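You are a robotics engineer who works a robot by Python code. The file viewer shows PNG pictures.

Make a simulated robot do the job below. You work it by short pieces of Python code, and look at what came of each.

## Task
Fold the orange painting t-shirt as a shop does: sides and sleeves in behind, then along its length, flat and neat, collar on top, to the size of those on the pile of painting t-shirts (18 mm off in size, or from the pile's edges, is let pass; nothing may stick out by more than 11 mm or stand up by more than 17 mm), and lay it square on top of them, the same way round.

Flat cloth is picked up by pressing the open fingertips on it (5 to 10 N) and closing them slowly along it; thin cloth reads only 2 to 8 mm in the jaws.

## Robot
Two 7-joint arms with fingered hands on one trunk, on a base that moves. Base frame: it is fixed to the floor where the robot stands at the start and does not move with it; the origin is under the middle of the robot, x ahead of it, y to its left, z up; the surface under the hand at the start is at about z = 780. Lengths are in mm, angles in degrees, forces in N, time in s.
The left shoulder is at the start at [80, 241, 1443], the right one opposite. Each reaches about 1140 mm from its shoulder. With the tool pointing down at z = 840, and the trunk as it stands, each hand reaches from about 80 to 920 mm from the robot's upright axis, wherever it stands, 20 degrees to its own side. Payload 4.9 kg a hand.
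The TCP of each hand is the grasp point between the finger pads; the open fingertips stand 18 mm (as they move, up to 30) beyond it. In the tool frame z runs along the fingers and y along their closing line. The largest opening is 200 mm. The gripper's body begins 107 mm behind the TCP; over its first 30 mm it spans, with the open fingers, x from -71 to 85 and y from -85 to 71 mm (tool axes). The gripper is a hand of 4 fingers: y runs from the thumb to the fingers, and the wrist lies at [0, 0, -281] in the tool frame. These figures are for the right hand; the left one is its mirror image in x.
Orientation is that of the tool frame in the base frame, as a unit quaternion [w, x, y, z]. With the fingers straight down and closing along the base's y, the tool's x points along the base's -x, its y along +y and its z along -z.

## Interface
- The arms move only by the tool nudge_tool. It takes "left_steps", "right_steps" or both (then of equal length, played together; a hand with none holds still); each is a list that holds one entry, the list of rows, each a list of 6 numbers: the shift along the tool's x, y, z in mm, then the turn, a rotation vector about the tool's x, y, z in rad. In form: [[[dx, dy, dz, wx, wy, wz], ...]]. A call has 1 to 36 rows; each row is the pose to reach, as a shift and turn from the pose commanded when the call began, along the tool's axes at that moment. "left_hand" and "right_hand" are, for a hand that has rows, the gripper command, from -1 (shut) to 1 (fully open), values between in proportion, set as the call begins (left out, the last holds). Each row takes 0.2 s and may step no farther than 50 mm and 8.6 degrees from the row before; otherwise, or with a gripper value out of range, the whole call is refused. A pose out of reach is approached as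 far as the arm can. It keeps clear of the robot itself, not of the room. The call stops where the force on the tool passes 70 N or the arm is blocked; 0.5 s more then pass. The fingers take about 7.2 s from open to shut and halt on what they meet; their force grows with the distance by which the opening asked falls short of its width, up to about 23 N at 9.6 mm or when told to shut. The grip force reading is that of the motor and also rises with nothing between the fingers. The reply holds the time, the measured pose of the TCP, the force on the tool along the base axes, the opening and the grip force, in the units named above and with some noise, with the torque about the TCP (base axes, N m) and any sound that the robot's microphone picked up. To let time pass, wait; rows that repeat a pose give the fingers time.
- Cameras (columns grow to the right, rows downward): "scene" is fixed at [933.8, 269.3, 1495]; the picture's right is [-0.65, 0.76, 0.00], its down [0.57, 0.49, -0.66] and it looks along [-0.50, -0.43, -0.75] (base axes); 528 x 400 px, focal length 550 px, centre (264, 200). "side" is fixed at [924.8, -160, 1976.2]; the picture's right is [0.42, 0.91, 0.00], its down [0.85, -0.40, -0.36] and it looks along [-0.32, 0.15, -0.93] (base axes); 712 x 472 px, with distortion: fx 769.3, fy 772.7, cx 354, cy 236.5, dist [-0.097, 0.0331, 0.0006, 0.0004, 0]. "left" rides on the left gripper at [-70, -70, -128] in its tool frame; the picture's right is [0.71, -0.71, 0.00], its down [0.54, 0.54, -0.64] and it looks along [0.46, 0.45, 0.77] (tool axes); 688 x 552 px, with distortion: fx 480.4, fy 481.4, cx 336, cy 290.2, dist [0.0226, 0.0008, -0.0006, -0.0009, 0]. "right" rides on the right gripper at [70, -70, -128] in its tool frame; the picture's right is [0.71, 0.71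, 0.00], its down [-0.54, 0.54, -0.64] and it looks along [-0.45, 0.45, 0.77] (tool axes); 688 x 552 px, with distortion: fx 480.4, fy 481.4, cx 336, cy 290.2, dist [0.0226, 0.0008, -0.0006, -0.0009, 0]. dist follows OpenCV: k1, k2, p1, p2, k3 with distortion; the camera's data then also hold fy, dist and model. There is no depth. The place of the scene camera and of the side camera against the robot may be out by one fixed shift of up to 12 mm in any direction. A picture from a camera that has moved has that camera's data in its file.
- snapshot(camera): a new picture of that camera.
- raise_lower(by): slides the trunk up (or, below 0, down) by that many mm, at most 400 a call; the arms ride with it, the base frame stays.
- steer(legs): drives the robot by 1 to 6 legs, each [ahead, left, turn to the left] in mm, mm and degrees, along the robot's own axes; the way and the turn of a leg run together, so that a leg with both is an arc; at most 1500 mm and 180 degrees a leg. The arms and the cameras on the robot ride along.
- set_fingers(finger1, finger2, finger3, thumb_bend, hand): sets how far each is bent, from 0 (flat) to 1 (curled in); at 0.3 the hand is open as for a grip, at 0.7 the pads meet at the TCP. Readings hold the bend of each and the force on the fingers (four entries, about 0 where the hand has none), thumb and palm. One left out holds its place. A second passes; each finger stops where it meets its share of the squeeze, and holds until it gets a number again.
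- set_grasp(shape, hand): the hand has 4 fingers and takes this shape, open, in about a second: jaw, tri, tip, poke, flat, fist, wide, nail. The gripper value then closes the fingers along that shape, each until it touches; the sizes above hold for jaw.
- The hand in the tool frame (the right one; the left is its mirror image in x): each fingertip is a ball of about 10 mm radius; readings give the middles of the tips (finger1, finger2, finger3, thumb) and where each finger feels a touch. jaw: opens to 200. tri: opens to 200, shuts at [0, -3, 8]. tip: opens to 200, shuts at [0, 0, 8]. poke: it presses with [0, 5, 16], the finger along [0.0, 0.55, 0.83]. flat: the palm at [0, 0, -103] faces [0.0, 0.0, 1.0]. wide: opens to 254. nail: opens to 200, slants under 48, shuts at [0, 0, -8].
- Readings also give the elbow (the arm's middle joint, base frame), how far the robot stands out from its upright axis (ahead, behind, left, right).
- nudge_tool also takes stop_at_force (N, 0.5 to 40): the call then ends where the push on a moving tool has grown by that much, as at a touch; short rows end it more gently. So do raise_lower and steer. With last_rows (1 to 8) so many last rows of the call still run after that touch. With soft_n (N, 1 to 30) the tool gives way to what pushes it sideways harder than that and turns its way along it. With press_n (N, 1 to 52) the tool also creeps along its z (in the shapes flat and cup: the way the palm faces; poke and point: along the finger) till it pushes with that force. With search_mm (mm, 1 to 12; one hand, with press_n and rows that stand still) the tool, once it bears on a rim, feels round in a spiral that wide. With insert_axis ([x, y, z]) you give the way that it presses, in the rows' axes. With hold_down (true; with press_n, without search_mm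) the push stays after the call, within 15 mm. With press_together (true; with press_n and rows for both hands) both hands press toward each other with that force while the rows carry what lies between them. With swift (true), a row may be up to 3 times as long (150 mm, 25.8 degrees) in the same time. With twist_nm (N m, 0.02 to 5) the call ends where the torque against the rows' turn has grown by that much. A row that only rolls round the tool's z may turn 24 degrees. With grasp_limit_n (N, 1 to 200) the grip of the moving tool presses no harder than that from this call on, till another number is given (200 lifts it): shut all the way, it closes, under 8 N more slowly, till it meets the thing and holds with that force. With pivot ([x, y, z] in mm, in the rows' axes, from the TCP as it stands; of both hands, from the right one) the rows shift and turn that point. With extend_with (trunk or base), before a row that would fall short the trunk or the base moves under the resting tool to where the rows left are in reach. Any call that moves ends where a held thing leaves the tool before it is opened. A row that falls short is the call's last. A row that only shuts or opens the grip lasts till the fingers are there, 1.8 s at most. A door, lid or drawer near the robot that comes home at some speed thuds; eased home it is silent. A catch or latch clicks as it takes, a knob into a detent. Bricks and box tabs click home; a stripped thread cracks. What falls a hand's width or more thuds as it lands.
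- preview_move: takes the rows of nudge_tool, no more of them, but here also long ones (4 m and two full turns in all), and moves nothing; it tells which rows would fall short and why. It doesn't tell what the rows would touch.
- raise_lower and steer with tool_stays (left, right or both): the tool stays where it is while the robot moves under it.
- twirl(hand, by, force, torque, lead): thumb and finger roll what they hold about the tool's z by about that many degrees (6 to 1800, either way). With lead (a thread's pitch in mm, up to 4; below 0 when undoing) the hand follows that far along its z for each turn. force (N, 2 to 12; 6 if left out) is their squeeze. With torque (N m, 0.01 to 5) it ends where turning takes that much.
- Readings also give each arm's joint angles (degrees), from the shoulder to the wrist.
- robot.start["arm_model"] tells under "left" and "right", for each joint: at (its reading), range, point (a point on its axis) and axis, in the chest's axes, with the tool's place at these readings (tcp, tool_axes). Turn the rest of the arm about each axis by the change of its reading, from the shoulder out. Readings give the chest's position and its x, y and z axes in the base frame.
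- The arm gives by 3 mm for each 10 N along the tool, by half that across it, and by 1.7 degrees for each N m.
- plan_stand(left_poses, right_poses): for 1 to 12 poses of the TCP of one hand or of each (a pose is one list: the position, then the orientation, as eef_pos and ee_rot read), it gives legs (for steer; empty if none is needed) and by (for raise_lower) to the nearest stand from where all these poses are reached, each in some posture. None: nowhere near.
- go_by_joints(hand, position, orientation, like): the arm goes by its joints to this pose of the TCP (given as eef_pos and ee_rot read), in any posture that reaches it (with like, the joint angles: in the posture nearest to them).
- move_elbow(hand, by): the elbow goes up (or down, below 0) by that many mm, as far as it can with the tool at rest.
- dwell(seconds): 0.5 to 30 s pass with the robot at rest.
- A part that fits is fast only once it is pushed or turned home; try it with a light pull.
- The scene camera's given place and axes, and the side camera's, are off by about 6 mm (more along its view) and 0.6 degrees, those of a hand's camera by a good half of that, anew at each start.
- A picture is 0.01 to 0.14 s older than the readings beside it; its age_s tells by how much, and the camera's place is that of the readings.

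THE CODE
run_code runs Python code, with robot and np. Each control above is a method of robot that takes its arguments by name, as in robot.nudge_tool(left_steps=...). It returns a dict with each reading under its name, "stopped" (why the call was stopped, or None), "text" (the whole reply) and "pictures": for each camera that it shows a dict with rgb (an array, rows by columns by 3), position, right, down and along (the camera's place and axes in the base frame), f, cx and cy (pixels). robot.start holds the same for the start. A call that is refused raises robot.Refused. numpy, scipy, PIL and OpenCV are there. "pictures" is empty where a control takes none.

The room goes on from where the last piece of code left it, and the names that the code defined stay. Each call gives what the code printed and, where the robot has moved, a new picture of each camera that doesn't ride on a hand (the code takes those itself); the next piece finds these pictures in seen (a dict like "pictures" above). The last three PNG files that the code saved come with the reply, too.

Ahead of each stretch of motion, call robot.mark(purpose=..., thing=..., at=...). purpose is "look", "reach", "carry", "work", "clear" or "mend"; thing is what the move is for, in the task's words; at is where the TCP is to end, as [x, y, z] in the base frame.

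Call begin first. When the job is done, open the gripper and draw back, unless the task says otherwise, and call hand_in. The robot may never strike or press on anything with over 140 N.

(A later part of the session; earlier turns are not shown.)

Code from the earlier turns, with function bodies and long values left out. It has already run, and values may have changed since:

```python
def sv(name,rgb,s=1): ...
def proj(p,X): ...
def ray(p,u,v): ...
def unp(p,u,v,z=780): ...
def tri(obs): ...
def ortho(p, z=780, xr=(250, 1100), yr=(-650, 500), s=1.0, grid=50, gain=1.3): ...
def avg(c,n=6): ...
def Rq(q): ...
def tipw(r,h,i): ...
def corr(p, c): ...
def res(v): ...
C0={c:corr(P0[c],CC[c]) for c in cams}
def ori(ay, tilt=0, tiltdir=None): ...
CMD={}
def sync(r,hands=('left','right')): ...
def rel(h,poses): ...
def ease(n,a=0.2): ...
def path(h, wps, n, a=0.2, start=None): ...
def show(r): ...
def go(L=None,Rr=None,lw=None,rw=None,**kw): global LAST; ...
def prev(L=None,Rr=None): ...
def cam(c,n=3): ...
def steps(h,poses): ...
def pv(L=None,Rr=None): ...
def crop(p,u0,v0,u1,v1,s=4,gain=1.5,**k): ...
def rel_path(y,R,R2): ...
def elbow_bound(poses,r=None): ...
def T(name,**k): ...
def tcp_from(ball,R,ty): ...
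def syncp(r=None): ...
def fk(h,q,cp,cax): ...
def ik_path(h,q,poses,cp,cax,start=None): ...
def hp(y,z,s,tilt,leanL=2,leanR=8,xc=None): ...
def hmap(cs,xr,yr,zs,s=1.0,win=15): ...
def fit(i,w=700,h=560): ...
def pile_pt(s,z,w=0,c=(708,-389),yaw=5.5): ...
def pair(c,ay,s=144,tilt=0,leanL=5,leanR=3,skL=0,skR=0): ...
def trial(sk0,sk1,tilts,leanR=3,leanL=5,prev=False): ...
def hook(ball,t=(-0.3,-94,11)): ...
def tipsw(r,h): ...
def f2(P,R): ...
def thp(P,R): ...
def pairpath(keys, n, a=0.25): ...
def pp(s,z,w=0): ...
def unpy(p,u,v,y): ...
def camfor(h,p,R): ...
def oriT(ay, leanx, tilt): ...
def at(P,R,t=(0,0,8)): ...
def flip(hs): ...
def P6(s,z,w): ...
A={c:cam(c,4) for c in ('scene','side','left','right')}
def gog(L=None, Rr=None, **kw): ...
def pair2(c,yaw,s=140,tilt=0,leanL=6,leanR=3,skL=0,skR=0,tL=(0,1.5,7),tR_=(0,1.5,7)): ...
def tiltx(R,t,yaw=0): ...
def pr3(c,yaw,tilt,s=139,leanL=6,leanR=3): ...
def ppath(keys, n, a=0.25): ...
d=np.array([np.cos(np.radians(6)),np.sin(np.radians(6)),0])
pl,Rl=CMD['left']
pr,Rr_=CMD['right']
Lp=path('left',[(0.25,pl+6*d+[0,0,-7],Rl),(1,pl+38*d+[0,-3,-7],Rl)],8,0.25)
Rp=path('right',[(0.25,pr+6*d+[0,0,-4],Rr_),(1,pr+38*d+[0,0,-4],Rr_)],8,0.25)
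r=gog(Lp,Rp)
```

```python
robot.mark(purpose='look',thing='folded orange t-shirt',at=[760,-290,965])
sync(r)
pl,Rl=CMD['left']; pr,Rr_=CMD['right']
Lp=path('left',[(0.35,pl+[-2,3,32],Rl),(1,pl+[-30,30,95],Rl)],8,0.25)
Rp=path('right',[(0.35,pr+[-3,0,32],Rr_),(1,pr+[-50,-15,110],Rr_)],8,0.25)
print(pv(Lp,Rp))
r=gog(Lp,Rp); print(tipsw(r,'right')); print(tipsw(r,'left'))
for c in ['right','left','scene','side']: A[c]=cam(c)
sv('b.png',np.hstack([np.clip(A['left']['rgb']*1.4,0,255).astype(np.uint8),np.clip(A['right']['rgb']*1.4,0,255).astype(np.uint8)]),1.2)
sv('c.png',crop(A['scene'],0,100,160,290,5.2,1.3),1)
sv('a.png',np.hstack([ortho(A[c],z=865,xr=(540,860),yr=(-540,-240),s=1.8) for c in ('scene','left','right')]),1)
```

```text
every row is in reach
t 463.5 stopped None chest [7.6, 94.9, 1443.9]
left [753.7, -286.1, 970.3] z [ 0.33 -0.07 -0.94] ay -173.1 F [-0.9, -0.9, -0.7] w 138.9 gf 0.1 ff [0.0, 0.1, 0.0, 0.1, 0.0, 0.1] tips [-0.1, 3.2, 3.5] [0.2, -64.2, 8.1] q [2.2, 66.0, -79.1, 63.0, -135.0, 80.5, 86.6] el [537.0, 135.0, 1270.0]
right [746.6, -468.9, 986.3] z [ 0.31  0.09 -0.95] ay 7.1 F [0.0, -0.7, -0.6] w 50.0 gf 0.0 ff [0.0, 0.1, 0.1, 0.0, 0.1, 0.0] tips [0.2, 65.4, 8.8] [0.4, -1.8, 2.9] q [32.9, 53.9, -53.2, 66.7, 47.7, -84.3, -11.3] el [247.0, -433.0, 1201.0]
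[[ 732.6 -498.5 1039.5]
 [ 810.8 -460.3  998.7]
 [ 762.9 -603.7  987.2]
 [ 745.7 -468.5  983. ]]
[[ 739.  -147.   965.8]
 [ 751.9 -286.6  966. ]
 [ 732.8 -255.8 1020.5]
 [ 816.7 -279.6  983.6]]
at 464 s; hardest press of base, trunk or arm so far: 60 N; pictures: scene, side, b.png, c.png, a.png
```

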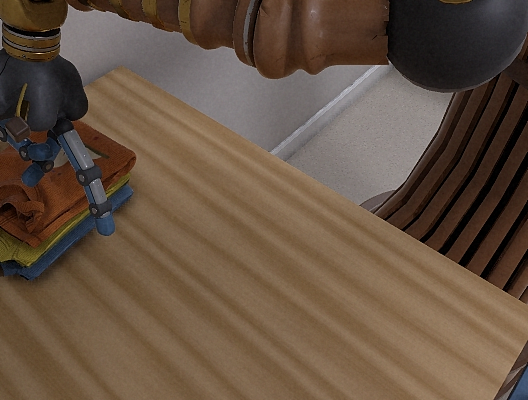

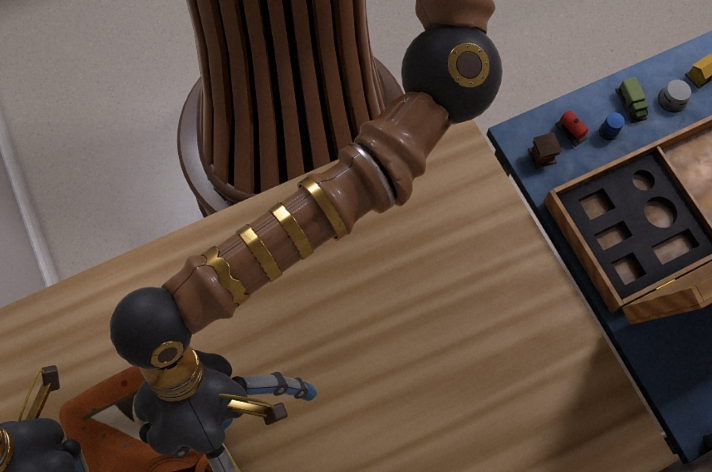

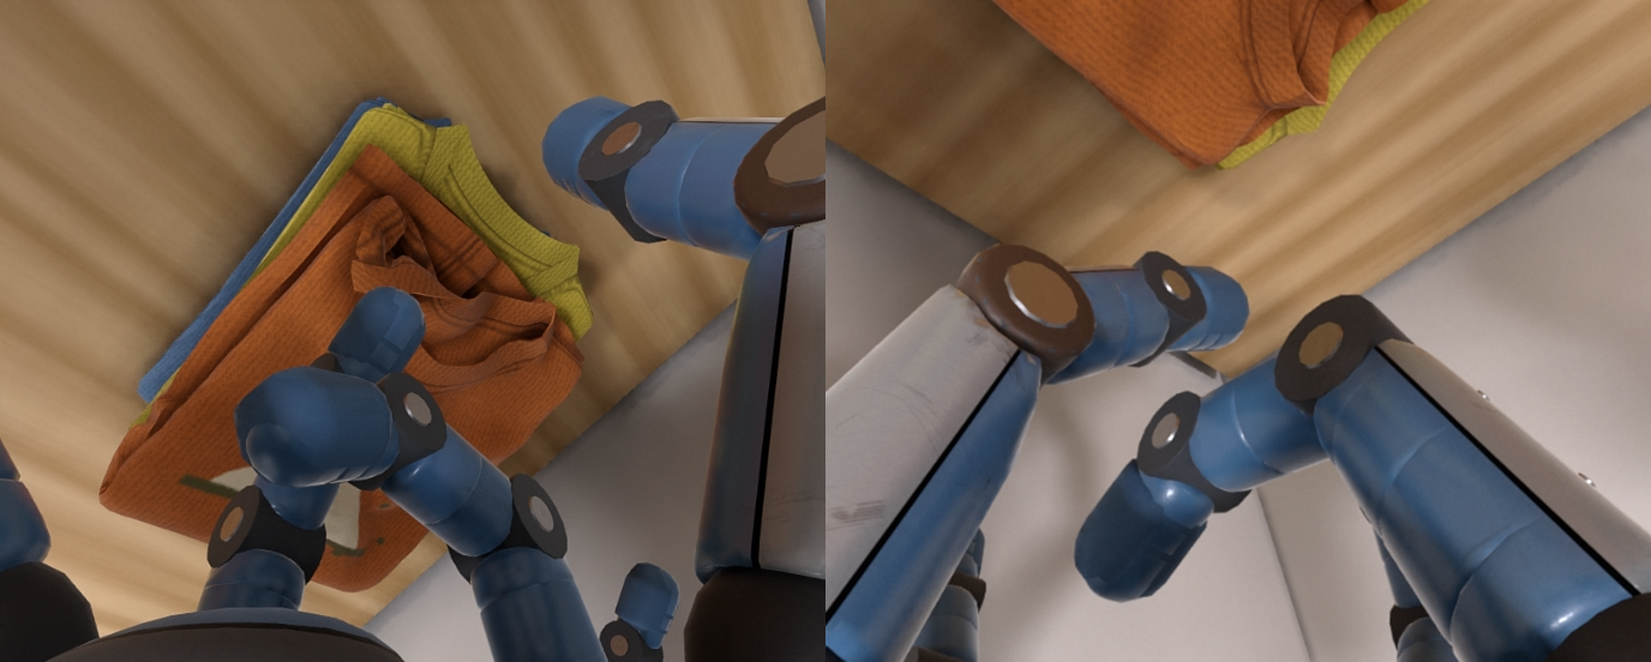

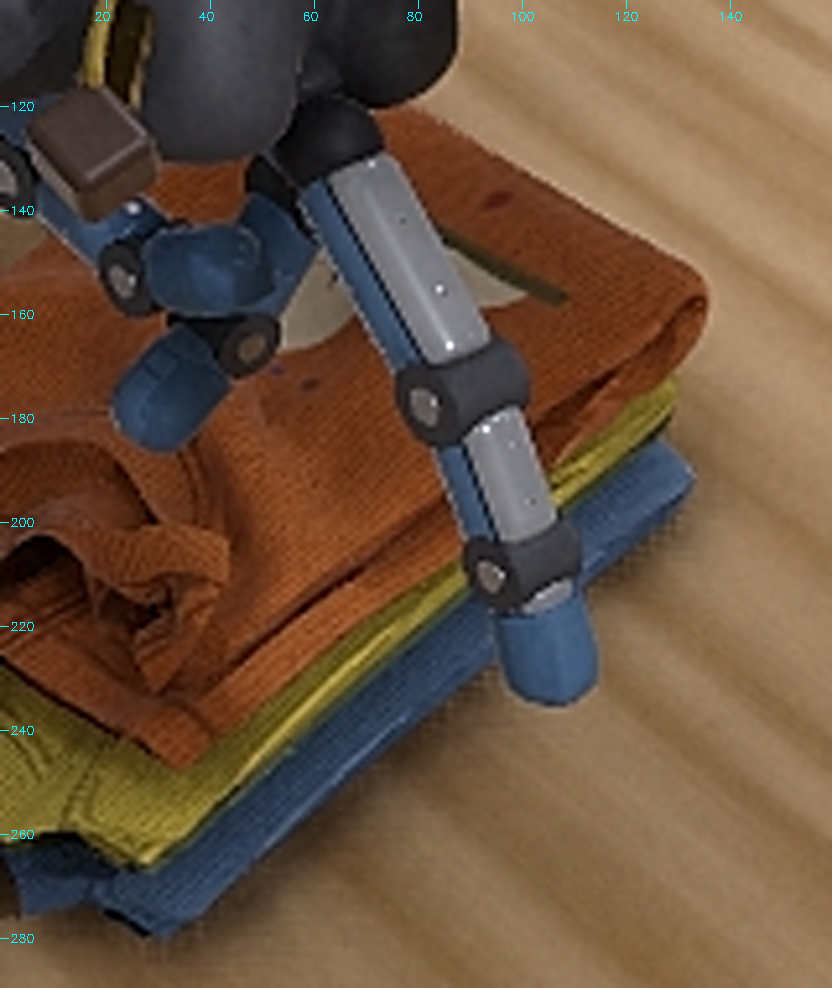

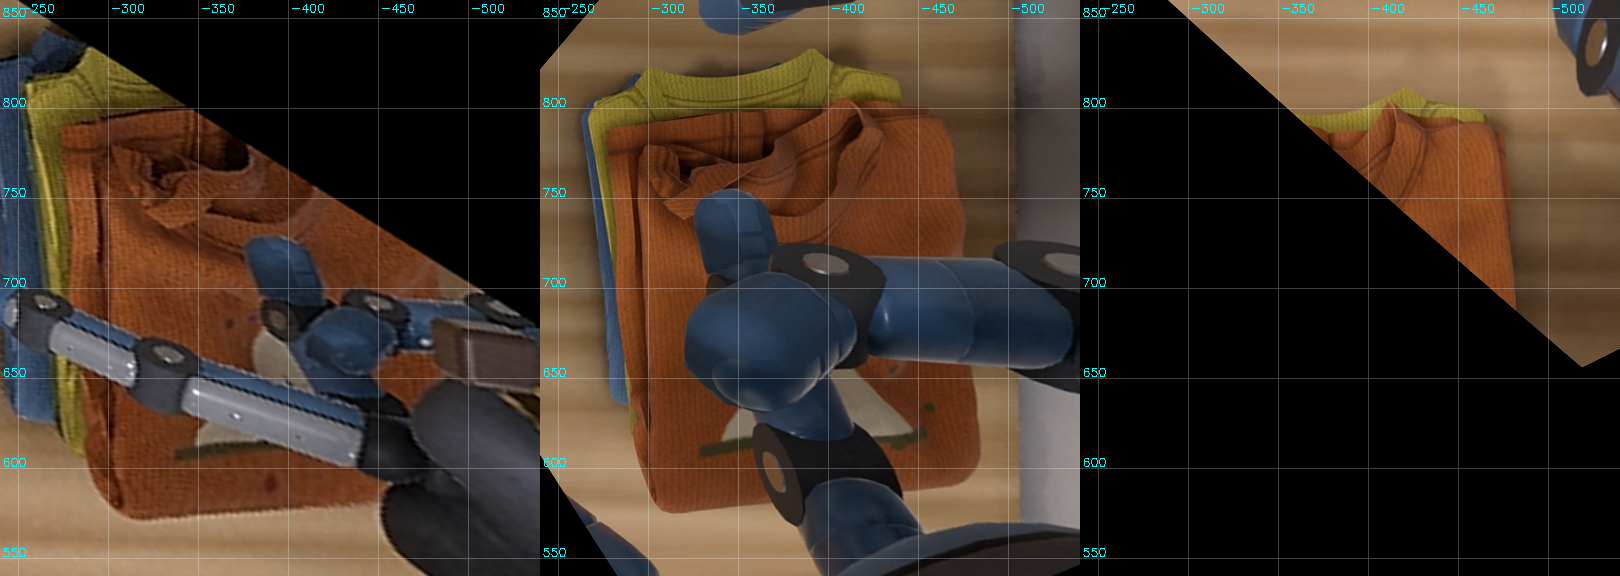

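```python
sv('a.png',crop(A['left'],260,110,500,340,4,1.5,step=20),1)
sv('b.png',crop(A['scene'],0,160,80,250,10,1.6,step=10),1)
sv('c.png',crop(A['side'],50,355,170,472,8,1.6,step=10),1)
```

```text
at 464 s; hardest press of base, trunk or arm so far: 60 N; pictures: a.png, b.png, c.png
```

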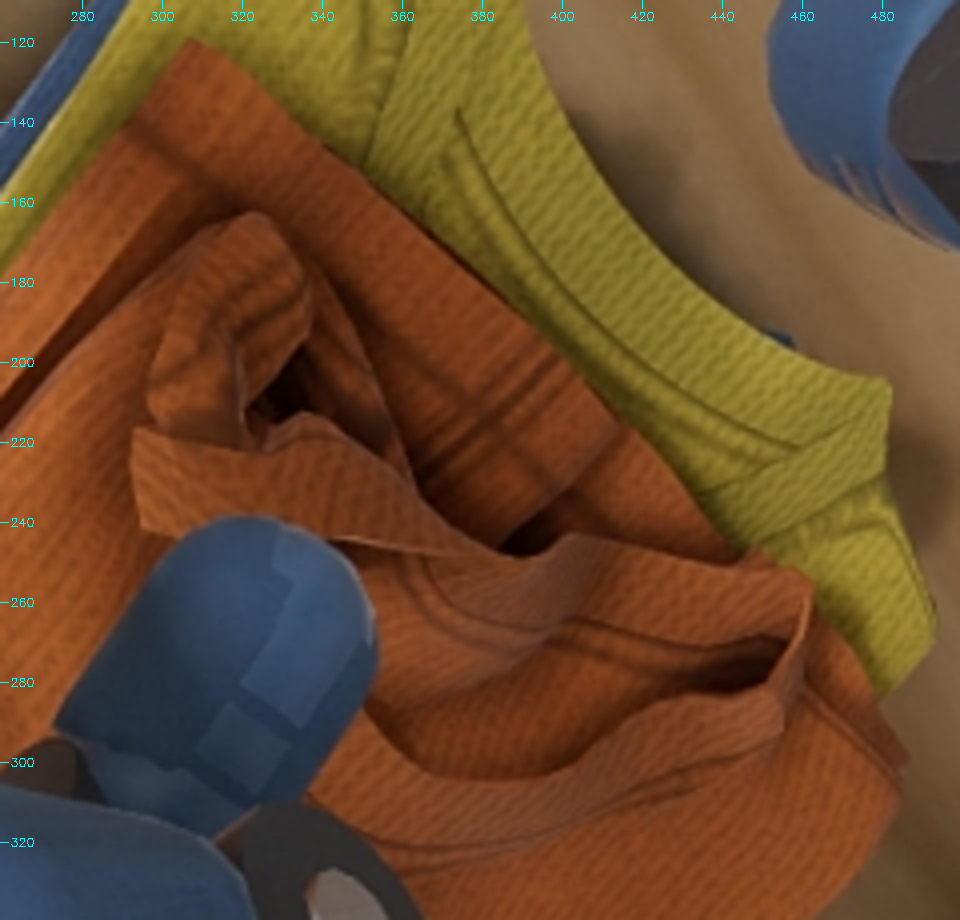

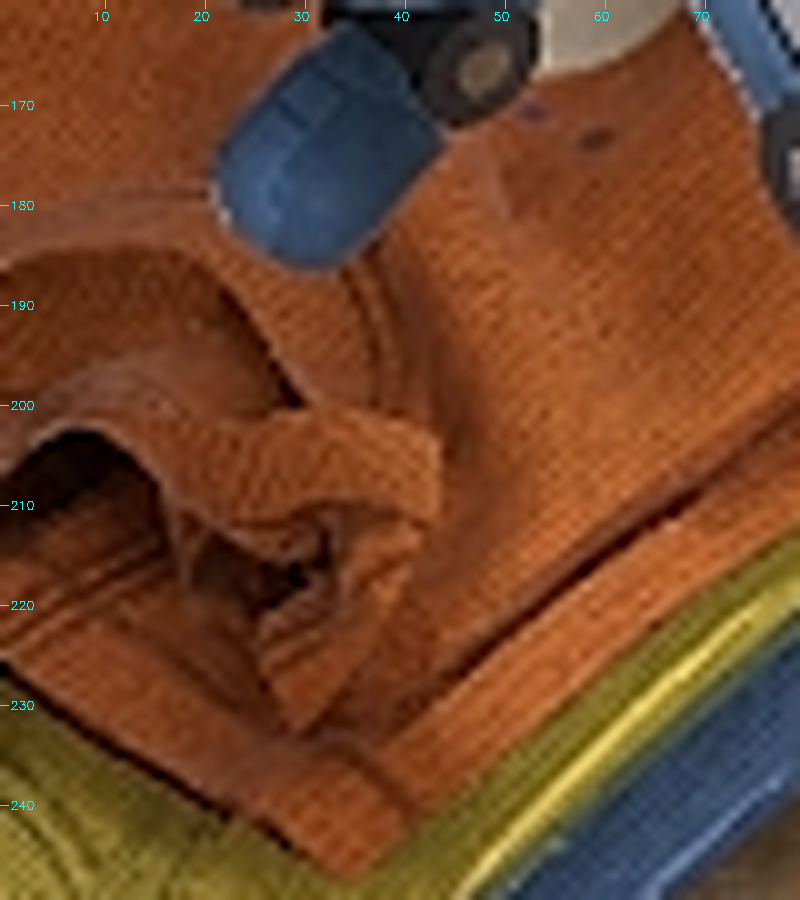

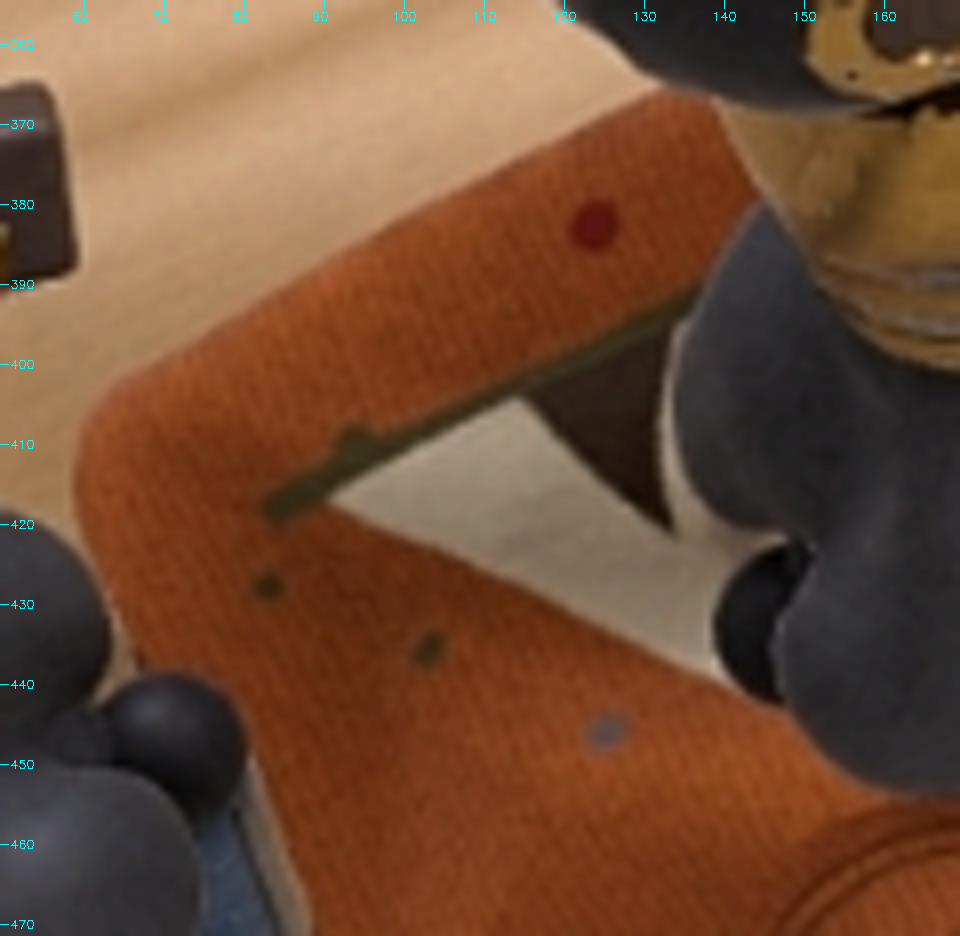

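```python
T('tip L',left=(294.5,241),scene=(43.5,203))
T('band junction',left=(293,217),scene=(43,210.5))
T('shoulder corner',left=(323,162),scene=(29.5,232.5))
T('hem corner',left=(307,119),scene=(34.5,247))
T('neck arch',left=(403,243),scene=(8,202.5))
T('red dot',side=(124,383),scene=(95,138))
T('bar left',left=(151,399),scene=(108,157))
T('bar right',left=(318,452),side=(83,418.5))
T('green dot',left=(319,421),side=(103,435.5))
T('right tip',left=(463,256),right=((1326-826)/1.2,103/1.2))
```

```text
tip L [ 742.8 -303.1  897.5] [[-0.1, -0.0], [-0.1, 0.0]]
band junction [ 750.3 -295.3  893.7] [[-0.0, -0.0], [-0.0, 0.0]]
shoulder corner [ 779.7 -295.9  871.1] [[1.4, -0.4], [0.5, -0.0]]
hem corner [ 788.  -277.6  861. ] [[0.7, -0.2], [0.2, -0.0]]
neck arch [ 778.5 -340.5  903.1] [[-6.9, -0.9], [-2.7, -0.6]]
red dot [ 594.2 -385.4  869.8] [[0.0, 0.0], [0.0, -0.0]]
bar left [ 616.3 -321.9  879.8] [[-1.0, 3.7], [-0.4, 1.3]]
bar right [ 622.  -463.1  859.1] [[-8.7, 6.0], [0.1, 5.4]]
green dot [ 650.3 -442.4  857.4] [[-0.9, 0.6], [0.0, 0.5]]
right tip [ 805.6 -411.8  863.6] [[-0.6, -0.1], [0.1, 0.8]]
at 464 s; hardest press of base, trunk or arm so far: 60 N; pictures: none, as the robot has not moved
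```

```python
robot.mark(purpose='work',thing='collar of the orange t-shirt',at=[807,-320,876])
r=robot.set_fingers(thumb_bend=0.40,finger2=0.70,hand='left'); LAST=r
Rl=CMD['left'][1]; tH=(0,10.5,7.5)
w=[(0.45,*at([712,-323,905],Rl,tH)),(1,*at([716,-326,872],Rl,tH))]
L1=path('left',w,9,0.25)
L2=path('left',[(0.6,*at([770,-323,872],Rl,tH)),(1,*at([806,-320,869],Rl,tH))],11,0.2,start=L1[-1])
print(pv(L1+L2))
r=gog(L1+L2[:6]); print(tipsw(r,'left'))
for c in ['left','scene']: A[c]=cam(c)
sv('b.png',np.clip(A['left']['rgb']*1.4,0,255).astype(np.uint8),1.3)
sv('c.png',crop(A['scene'],0,120,160,290,5.5,1.3),1)
```

```text
left hand would fall short: row 19, 20 (row 19: the arm is stretched; short by 9.0 mm and 0.0 degrees; the last pose is in reach with the trunk moved 
t 468.2 stopped None chest [7.4, 94.6, 1443.9]
left [773.3, -321.6, 882.7] z [ 0.33 -0.07 -0.94] ay -173.1 F [-2.1, 2.1, 0.1] w 148.8 gf 0.1 ff [0.1, 0.0, 0.0, 0.0, 0.0, 0.1] tips [-0.3, 10.4, 8.1] [-0.7, -84.9, 7.7] q [-10.7, 64.7, -77.7, 37.0, -133.1, 66.4, 79.4] el [488.0, 56.0, 1261.0]
right [746.6, -468.8, 986.5] z [ 0.31  0.09 -0.95] ay 7.1 F [-0.1, -0.7, -0.5] w 50.0 gf 0.0 ff [0.1, 0.0, 0.0, 0.0, 0.0, 0.0] tips [0.2, 65.4, 8.8] [0.4, -1.8, 2.9] q [32.9, 53.9, -53.2, 66.7, 47.7, -84.3, -11.2] el [247.0, -433.0, 1201.0]
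[[ 758.6 -182.5  878.2]
 [ 766.2 -323.   871.7]
 [ 752.4 -291.3  932.9]
 [ 855.5 -311.8  903. ]]
at 468 s; hardest press of base, trunk or arm so far: 60 N; pictures: scene, side, b.png, c.png
```

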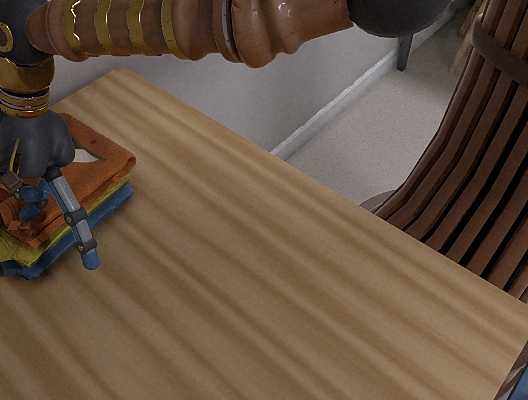

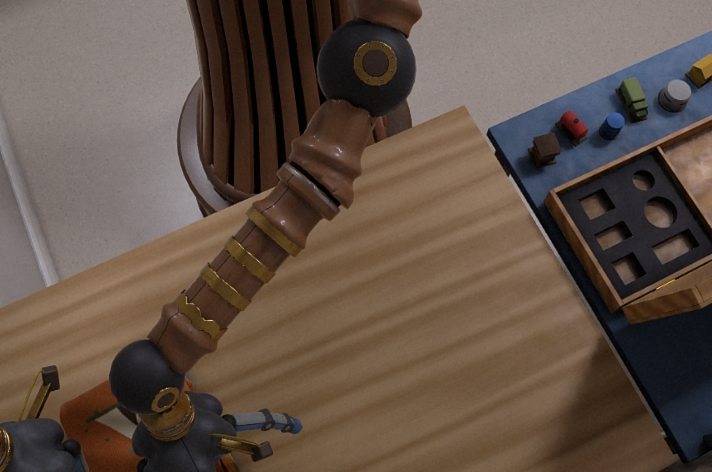

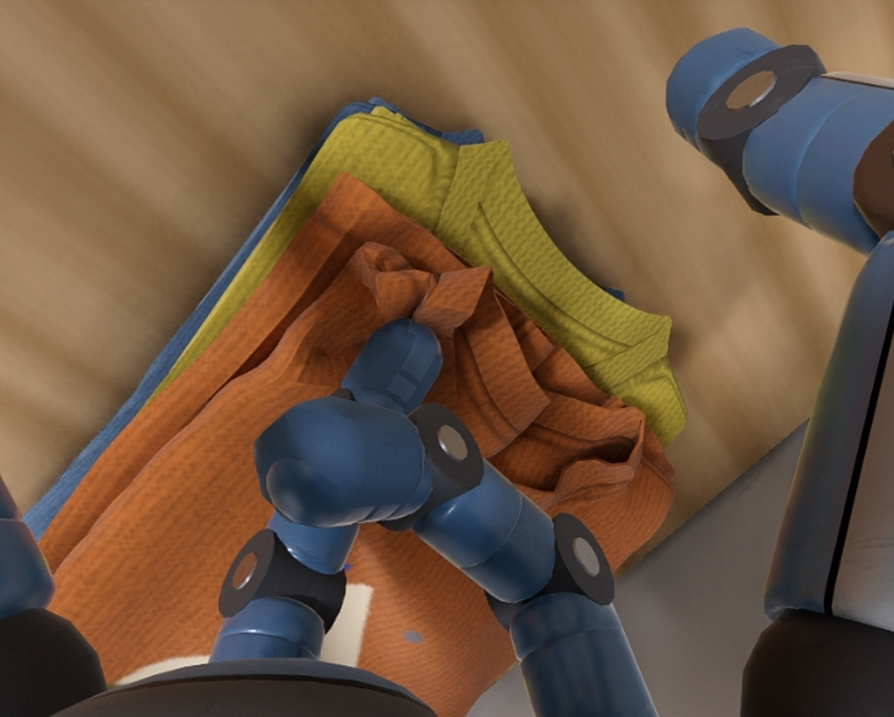

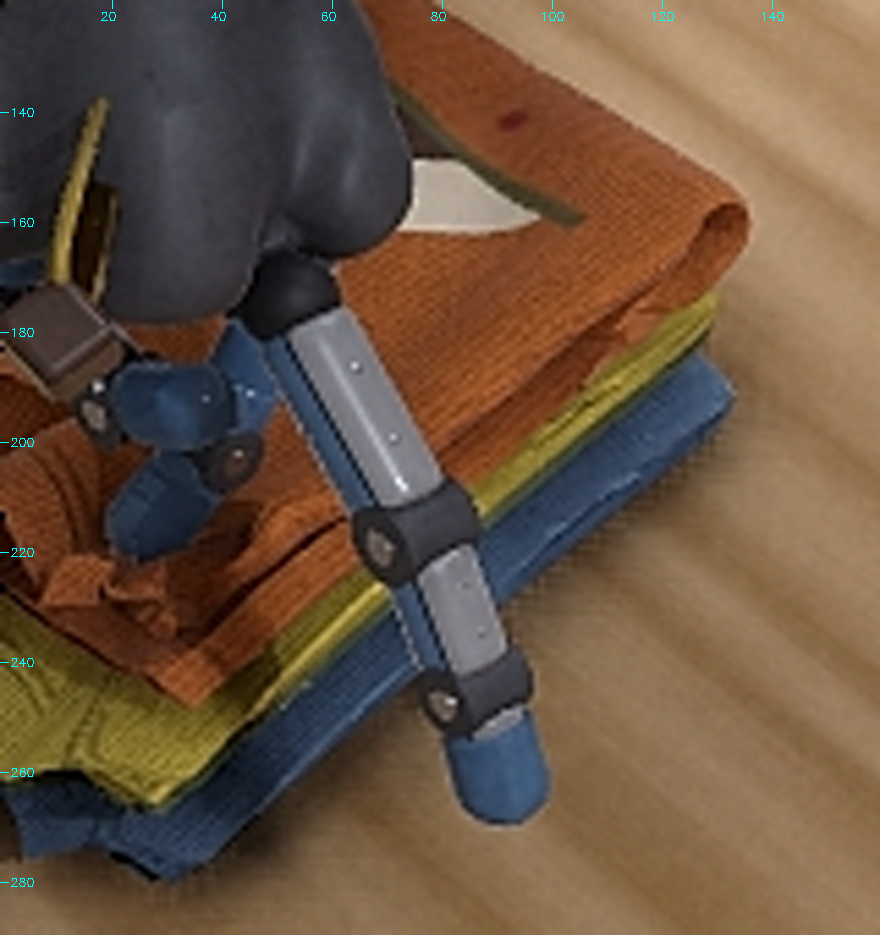

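```python
Rl2=tiltx(Rl,7,6)
L2=path('left',[(0.3,*at([776,-319,868],tiltx(Rl,2,6),tH)),(0.7,*at([802,-313,867],tiltx(Rl,6,6),tH)),(1,*at([806,-308,895],Rl2,tH))],11,0.2)
L3=path('left',[(0.5,*at([785,-285,935],Rl2,tH)),(1,*at([750,-230,975],Rl,tH))],7,0.25,start=L2[-1])
print(pv(L2+L3))
r=gog(L2+L3); print(tipsw(r,'left'))
for c in ['left','scene','side','right']: A[c]=cam(c)
sv('b.png',np.hstack([np.clip(A['left']['rgb']*1.4,0,255).astype(np.uint8),np.clip(A['right']['rgb']*1.4,0,255).astype(np.uint8)]),1.2)
sv('c.png',crop(A['scene'],0,100,160,290,5.2,1.3),1)
sv('a.png',np.hstack([ortho(A[c],z=862,xr=(540,860),yr=(-540,-240),s=1.8) for c in ('side','left','right')]),1)
```

```text
every row is in reach
t 472.4 stopped None chest [7.6, 95.6, 1444.2]
left [756.9, -227.6, 985.7] z [ 0.34 -0.07 -0.94] ay -173.2 F [-1.1, -0.4, -1.1] w 148.8 gf 0.1 ff [0.0, 0.0, 0.0, 0.1, 0.0, 0.1] tips [-0.3, 10.4, 8.1] [-0.7, -84.9, 7.7] q [11.4, 64.4, -80.2, 74.9, -136.2, 84.6, 87.1] el [554.0, 198.0, 1257.0]
right [746.6, -469.0, 986.5] z [ 0.31  0.09 -0.95] ay 7.1 F [-0.8, -0.3, 1.0] w 50.0 gf 0.0 ff [0.1, 0.0, 0.0, 0.1, 0.1, 0.0] tips [0.2, 65.4, 8.8] [0.4, -1.8, 2.9] q [32.9, 53.9, -53.2, 66.6, 47.7, -84.3, -11.4] el [247.0, -434.0, 1201.0]
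[[ 742.7  -88.4  980.6]
 [ 749.8 -229.   974.7]
 [ 736.  -197.  1035.7]
 [ 839.1 -218.  1006.1]]
at 472 s; hardest press of base, trunk or arm so far: 60 N; pictures: scene, side, b.png, c.png, a.png
```

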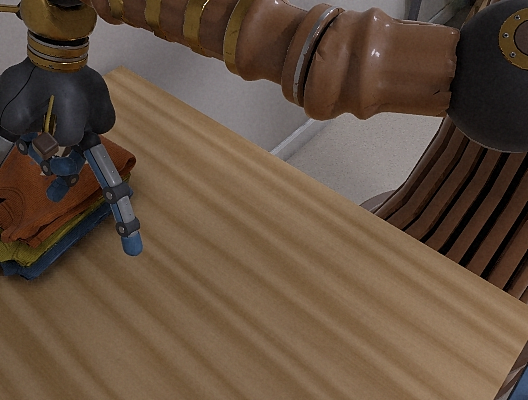

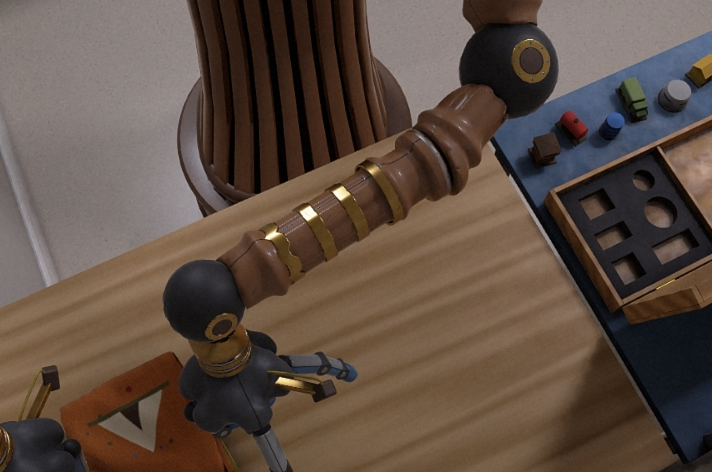

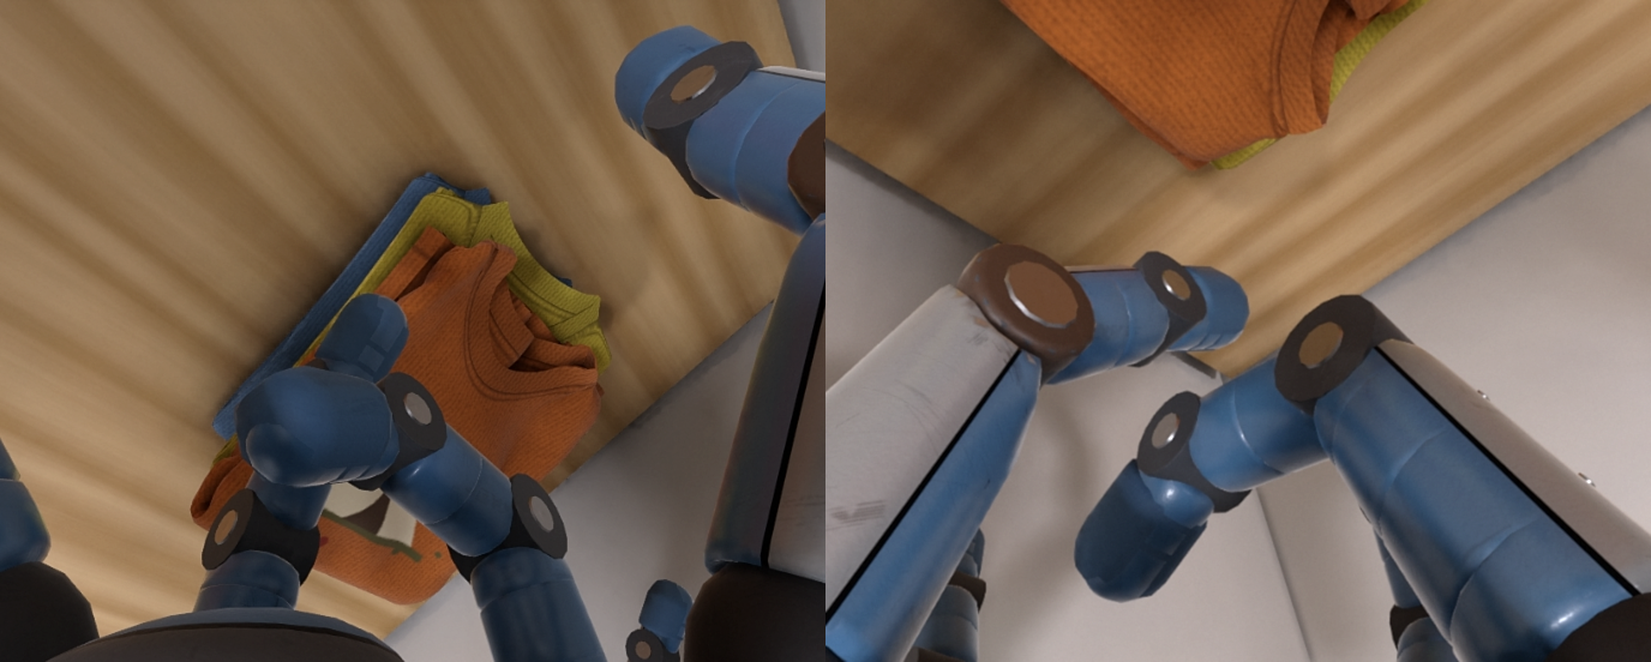

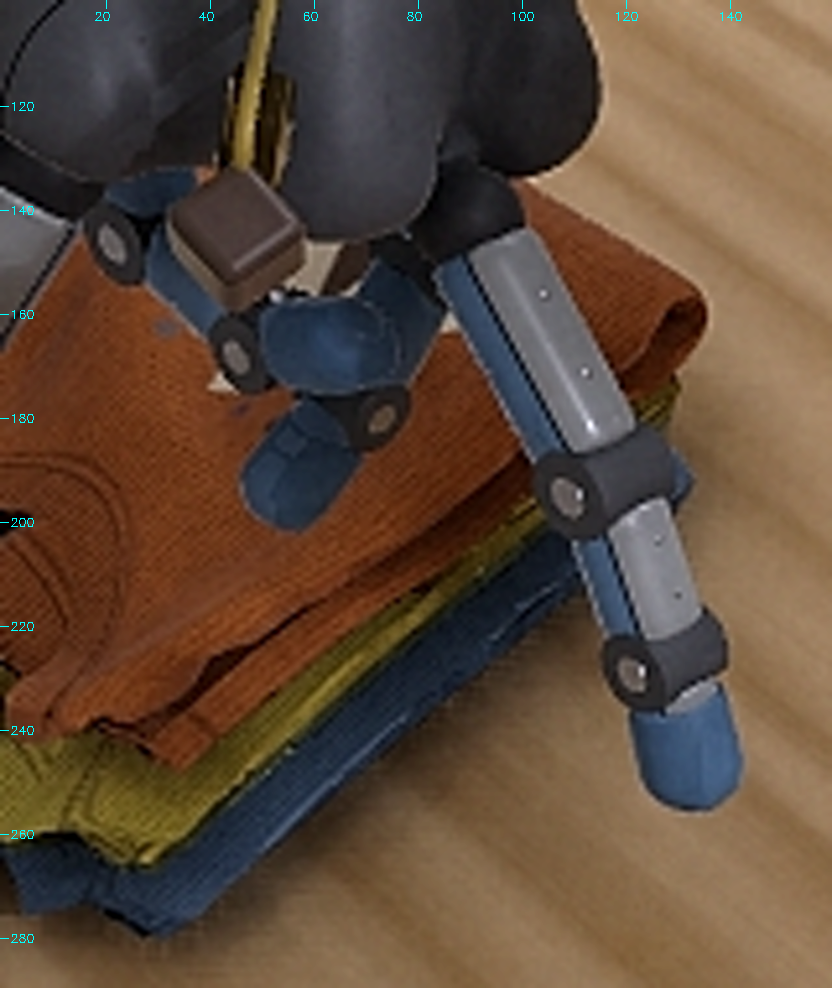

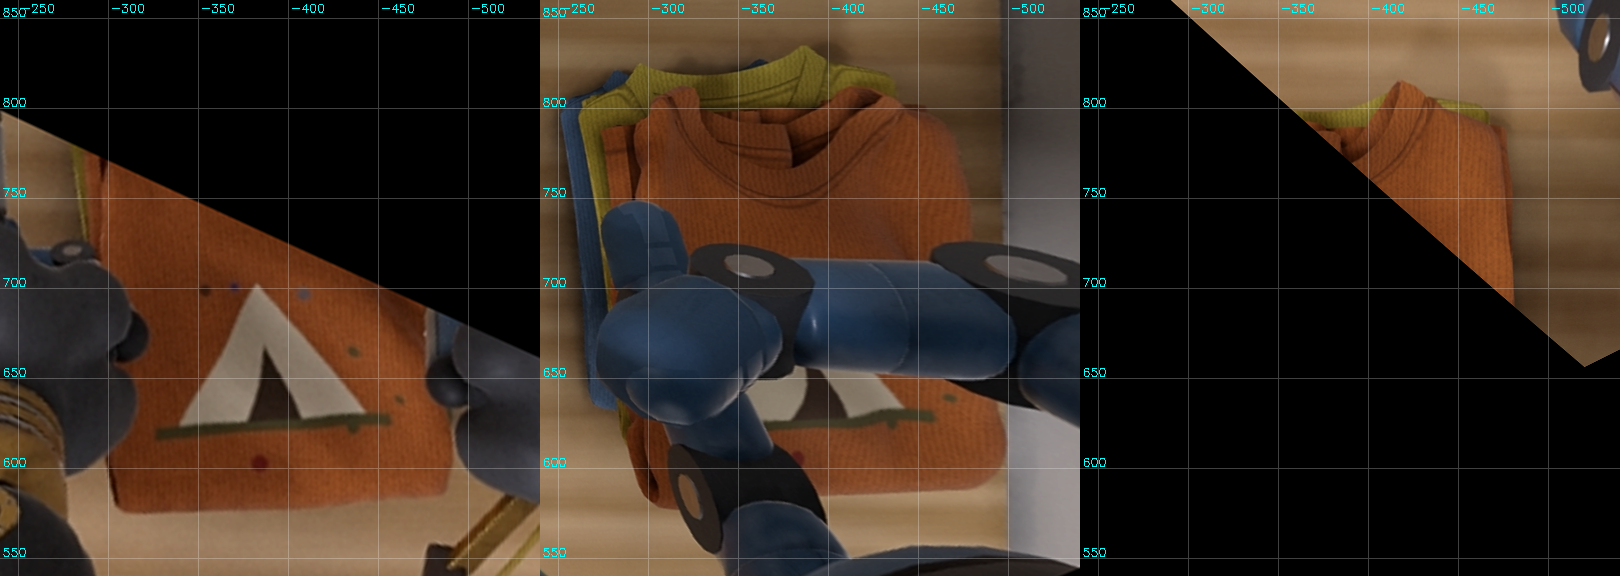

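```python
Lprev=A['left']
robot.mark(purpose='clear',thing='folded orange t-shirt',at=[640,-90,1000])
Lp=path('left',[(1,np.array([640,-90,1000.]),tiltx(ori(186,8,-84),10,6))],9,0.25)
print(pv(Lp))
r=gog(Lp)
for c in ['left','scene','side','right']: A[c]=cam(c,5)
sv('b.png',np.clip(A['left']['rgb']*1.4,0,255).astype(np.uint8),1.5)
sv('c.png',crop(A['scene'],0,100,150,290,6,1.4,step=10),1)
sv('a.png',crop(A['side'],50,340,250,472,6,1.5,step=10),1)
```

```text
every row is in reach
t 475.3 stopped None chest [7.3, 96.5, 1444.2]
left [640.5, -89.4, 1000.6] z [ 0.19 -0.12 -0.97] ay -174.0 F [-0.2, -0.4, 0.6] w 148.8 gf 0.1 ff [0.1, 0.0, 0.0, 0.1, 0.1, 0.1] tips [-0.3, 10.4, 8.1] [-0.7, -84.9, 7.7] q [34.3, 56.8, -85.2, 107.6, -131.9, 95.7, 91.5] el [532.0, 353.0, 1202.0]
right [746.8, -468.4, 986.6] z [ 0.31  0.09 -0.95] ay 7.1 F [-0.5, -0.2, 0.6] w 50.0 gf 0.0 ff [0.1, 0.1, 0.0, 0.0, 0.1, 0.1] tips [0.2, 65.4, 8.8] [0.4, -1.8, 2.9] q [32.8, 53.9, -53.2, 66.5, 47.7, -84.2, -11.4] el [247.0, -433.0, 1201.0]
at 475 s; hardest press of base, trunk or arm so far: 60 N; pictures: scene, side, b.png, c.png, a.png
```

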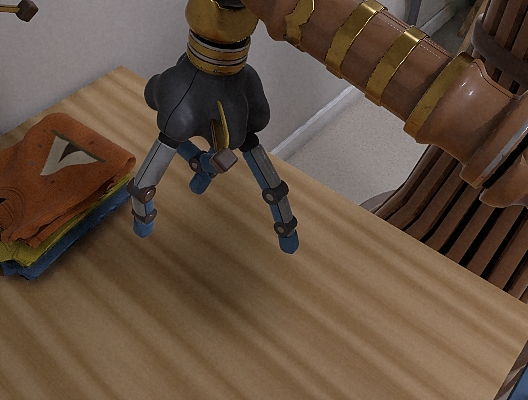

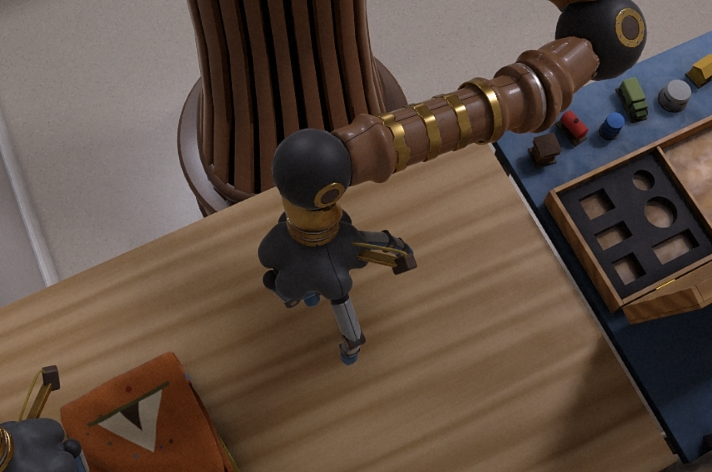

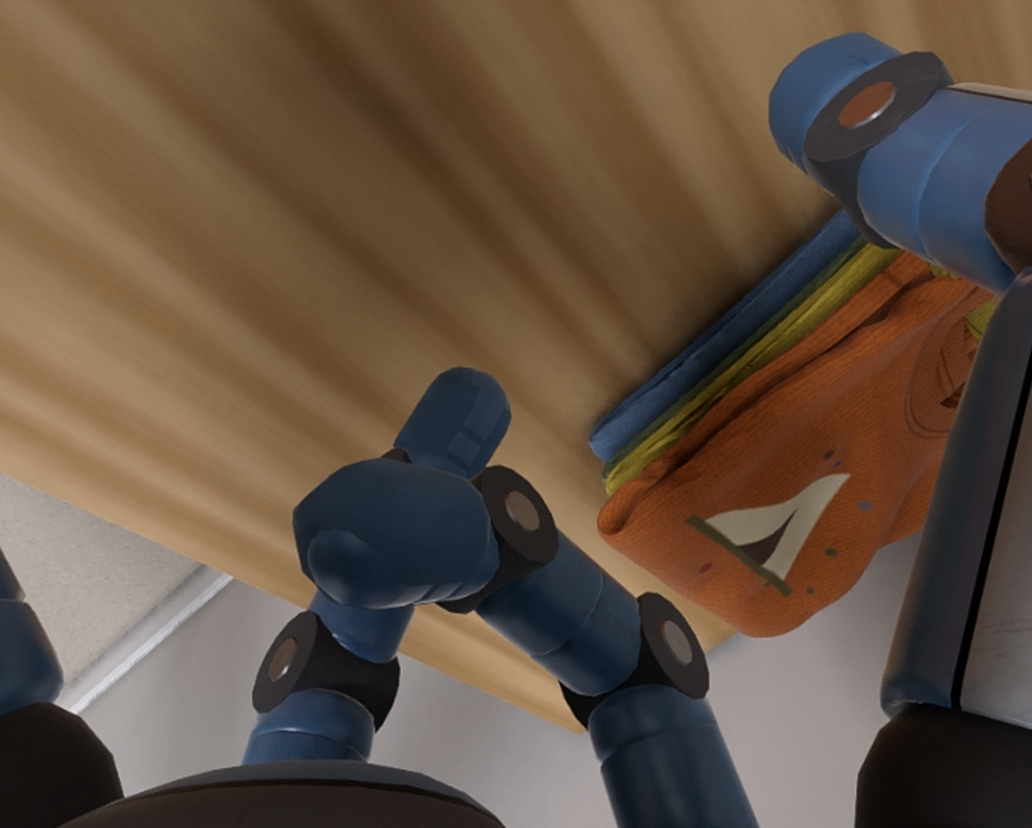

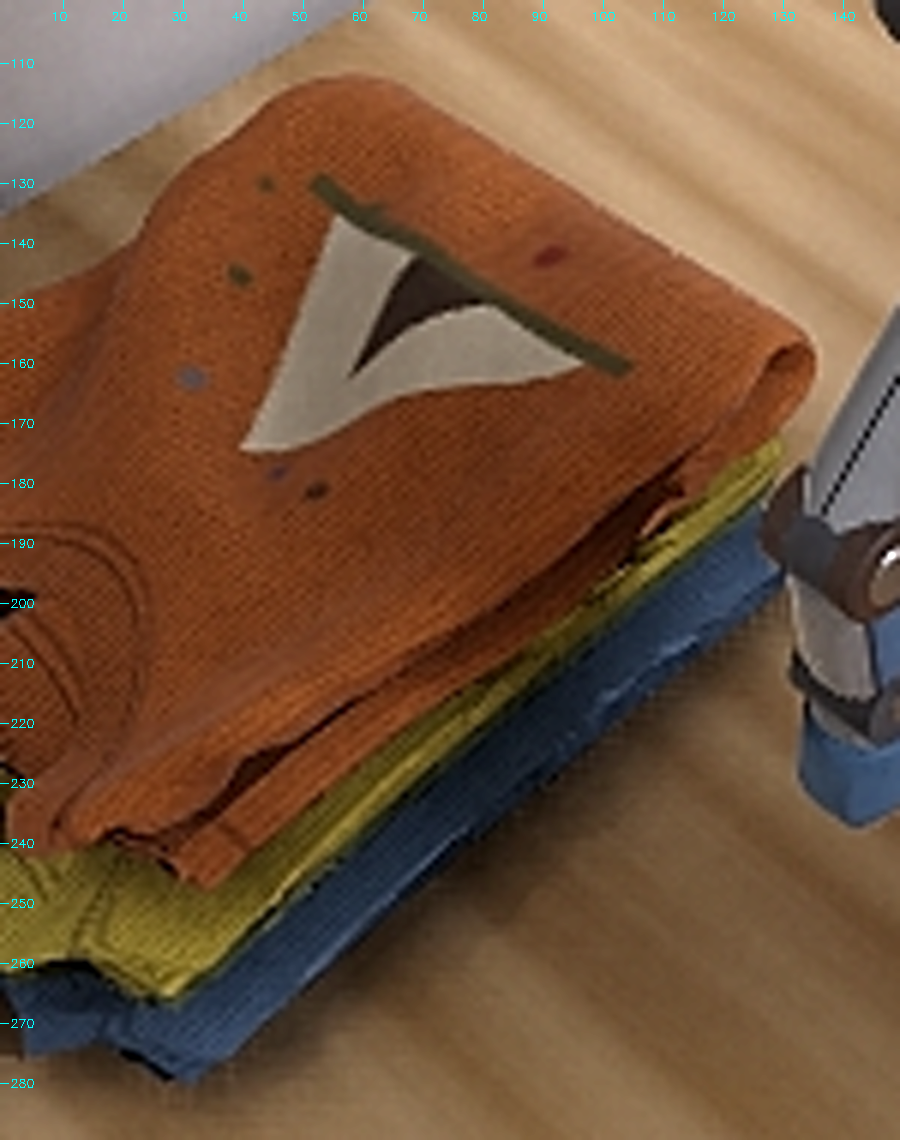

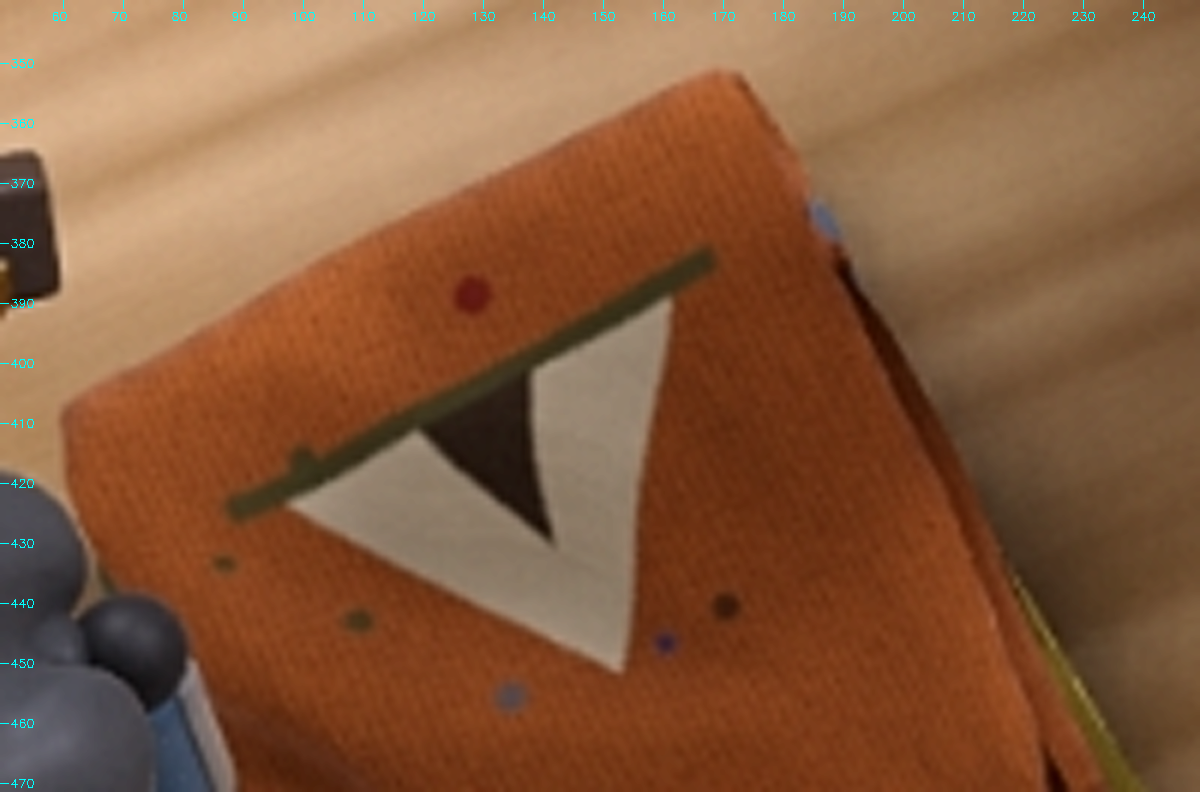

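```python
def heights():
    pass
pts={'red':((128,388.8),(91.5,142),(706,568)),
'barL':((168.5,382),(104.5,161),(688,519)),
'barR':((87.5,424.5),(52,129.5),(789,594)),
'triL':((161.5,388.7),(96.5,160),(704,519)),
'triR':((97,423),(56,135.5),(783,580)),
'doorL':((138,401),(80.5,150),None),
'doorR':((118.5,410.5),(68.5,142),None),
'door top':((142,431),(58.5,162.5),(797,510)),
'apex':((153.3,451.7),(39.5,174.7),(850,475)),
'bluegrey':((134.6,455.6),(31.5,162.5),(865,506)),
'green':((109.2,442.9),(39.5,145.3),(831,552)),
'green small':((86.7,433.3),(44,130.3),(810,591)),
'blue':((160.4,446.6),(46,178.3),(836,466)),
'dark':((170.5,440.5),(52.5,181.3),(829,455))}
for k,(a_,b_,c_) in pts.items():
    if c_: T(k,side=a_,scene=b_,left=(c_[0]/1.5,c_[1]/1.5))
    else: T(k,side=a_,scene=b_)
```

```text
red [ 604.2 -383.8  864.9] [[0.2, 0.6], [-0.1, 1.7], [-0.6, 3.7]]
barL [ 621.8 -324.5  872.7] [[0.0, 0.2], [0.3, 1.6], [0.3, 3.2]]
barR [ 629.7 -455.2  868.5] [[0.3, 1.1], [0.3, 1.6], [-0.5, 3.8]]
triL [ 626.8 -338.1  869.5] [[0.2, 1.0], [0.8, 1.8], [0.3, 4.2]]
triR [ 632.6 -442.3  865. ] [[0.4, 1.1], [0.0, 1.4], [-0.9, 3.7]]
doorL [ 629.7 -374.6  875.3] [[0.1, 0.4], [0.3, -0.2]]
doorR [ 630.5 -405.4  874.8] [[0.1, 0.5], [0.4, -0.2]]
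door top [ 669.3 -385.7  865.4] [[0.2, -0.2], [-0.5, 1.7], [-0.4, 3.2]]
apex [ 705.1 -380.5  869.6] [[0.2, 0.5], [0.5, 1.5], [0.4, 3.3]]
bluegrey [ 700.6 -405.4  876.3] [[0.3, 0.7], [0.4, 1.8], [0.0, 4.0]]
green [ 668.1 -433.6  872.5] [[0.3, 0.8], [0.2, 1.8], [-0.4, 4.1]]
green small [ 641.7 -459.2  872.4] [[0.2, 0.9], [0.2, 1.7], [-0.4, 3.7]]
blue [ 702.2 -369.1  867.2] [[0.2, 0.4], [0.4, 1.4], [0.4, 3.1]]
dark [ 701.5 -351.7  871.4] [[0.4, 0.5], [0.2, 1.6], [-0.2, 4.0]]
at 475 s; hardest press of base, trunk or arm so far: 60 N; pictures: none, as the robot has not moved
```

```python
sv('a.png',crop(Lprev,320,140,530,380,4.5,1.7,step=20),1)
sv('b.png',crop(A['right'],230,0,520,170,4,1.7,step=20),1)
# silhouette heights of the right edge
for u,v in ((48,114.5),(40,120),(32,125),(26,132),(22,141),(12,146)):
    print((u,v),np.round(unpy(A['scene'],u,v,-478)),np.round(unpy(A['scene'],u,v,-488)))
for u,v in ((790,630),(820,610),(850,590),(866,570),(880,548),(905,537)):
    print((u,v),np.round(unpy(A['left'],u/1.5,v/1.5,-478)),np.round(unpy(A['left'],u/1.5,v/1.5,-488)))
sv('c.png',np.hstack([ortho(C0['side'],z=838,xr=(540,860),yr=(-540,-240),s=2.2,grid=20),ortho(A['side'],z=860,xr=(540,860),yr=(-540,-240),s=2.2,grid=20)]),1)
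```

```text
(48, 114.5) [ 617. -478.  884.] [ 613. -488.  876.]
(40, 120) [ 633. -478.  883.] [ 629. -488.  874.]
(32, 125) [ 649. -478.  882.] [ 646. -488.  874.]
(26, 132) [ 663. -478.  876.] [ 660. -488.  868.]
(22, 141) [ 675. -478.  864.] [ 672. -488.  856.]
(12, 146) [ 694. -478.  866.] [ 691. -488.  858.]
(790, 630) [ 617. -478.  875.] [ 615. -488.  870.]
(820, 610) [ 641. -478.  874.] [ 640. -488.  869.]
(850, 590) [ 664. -478.  873.] [ 664. -488.  868.]
(866, 570) [ 680. -478.  868.] [ 680. -488.  862.]
(880, 548) [ 696. -478.  860.] [ 696. -488.  854.]
(905, 537) [ 713. -478.  863.] [ 713. -488.  857.]
at 475 s; hardest press of base, trunk or arm so far: 60 N; pictures: a.png, b.png, c.png
```

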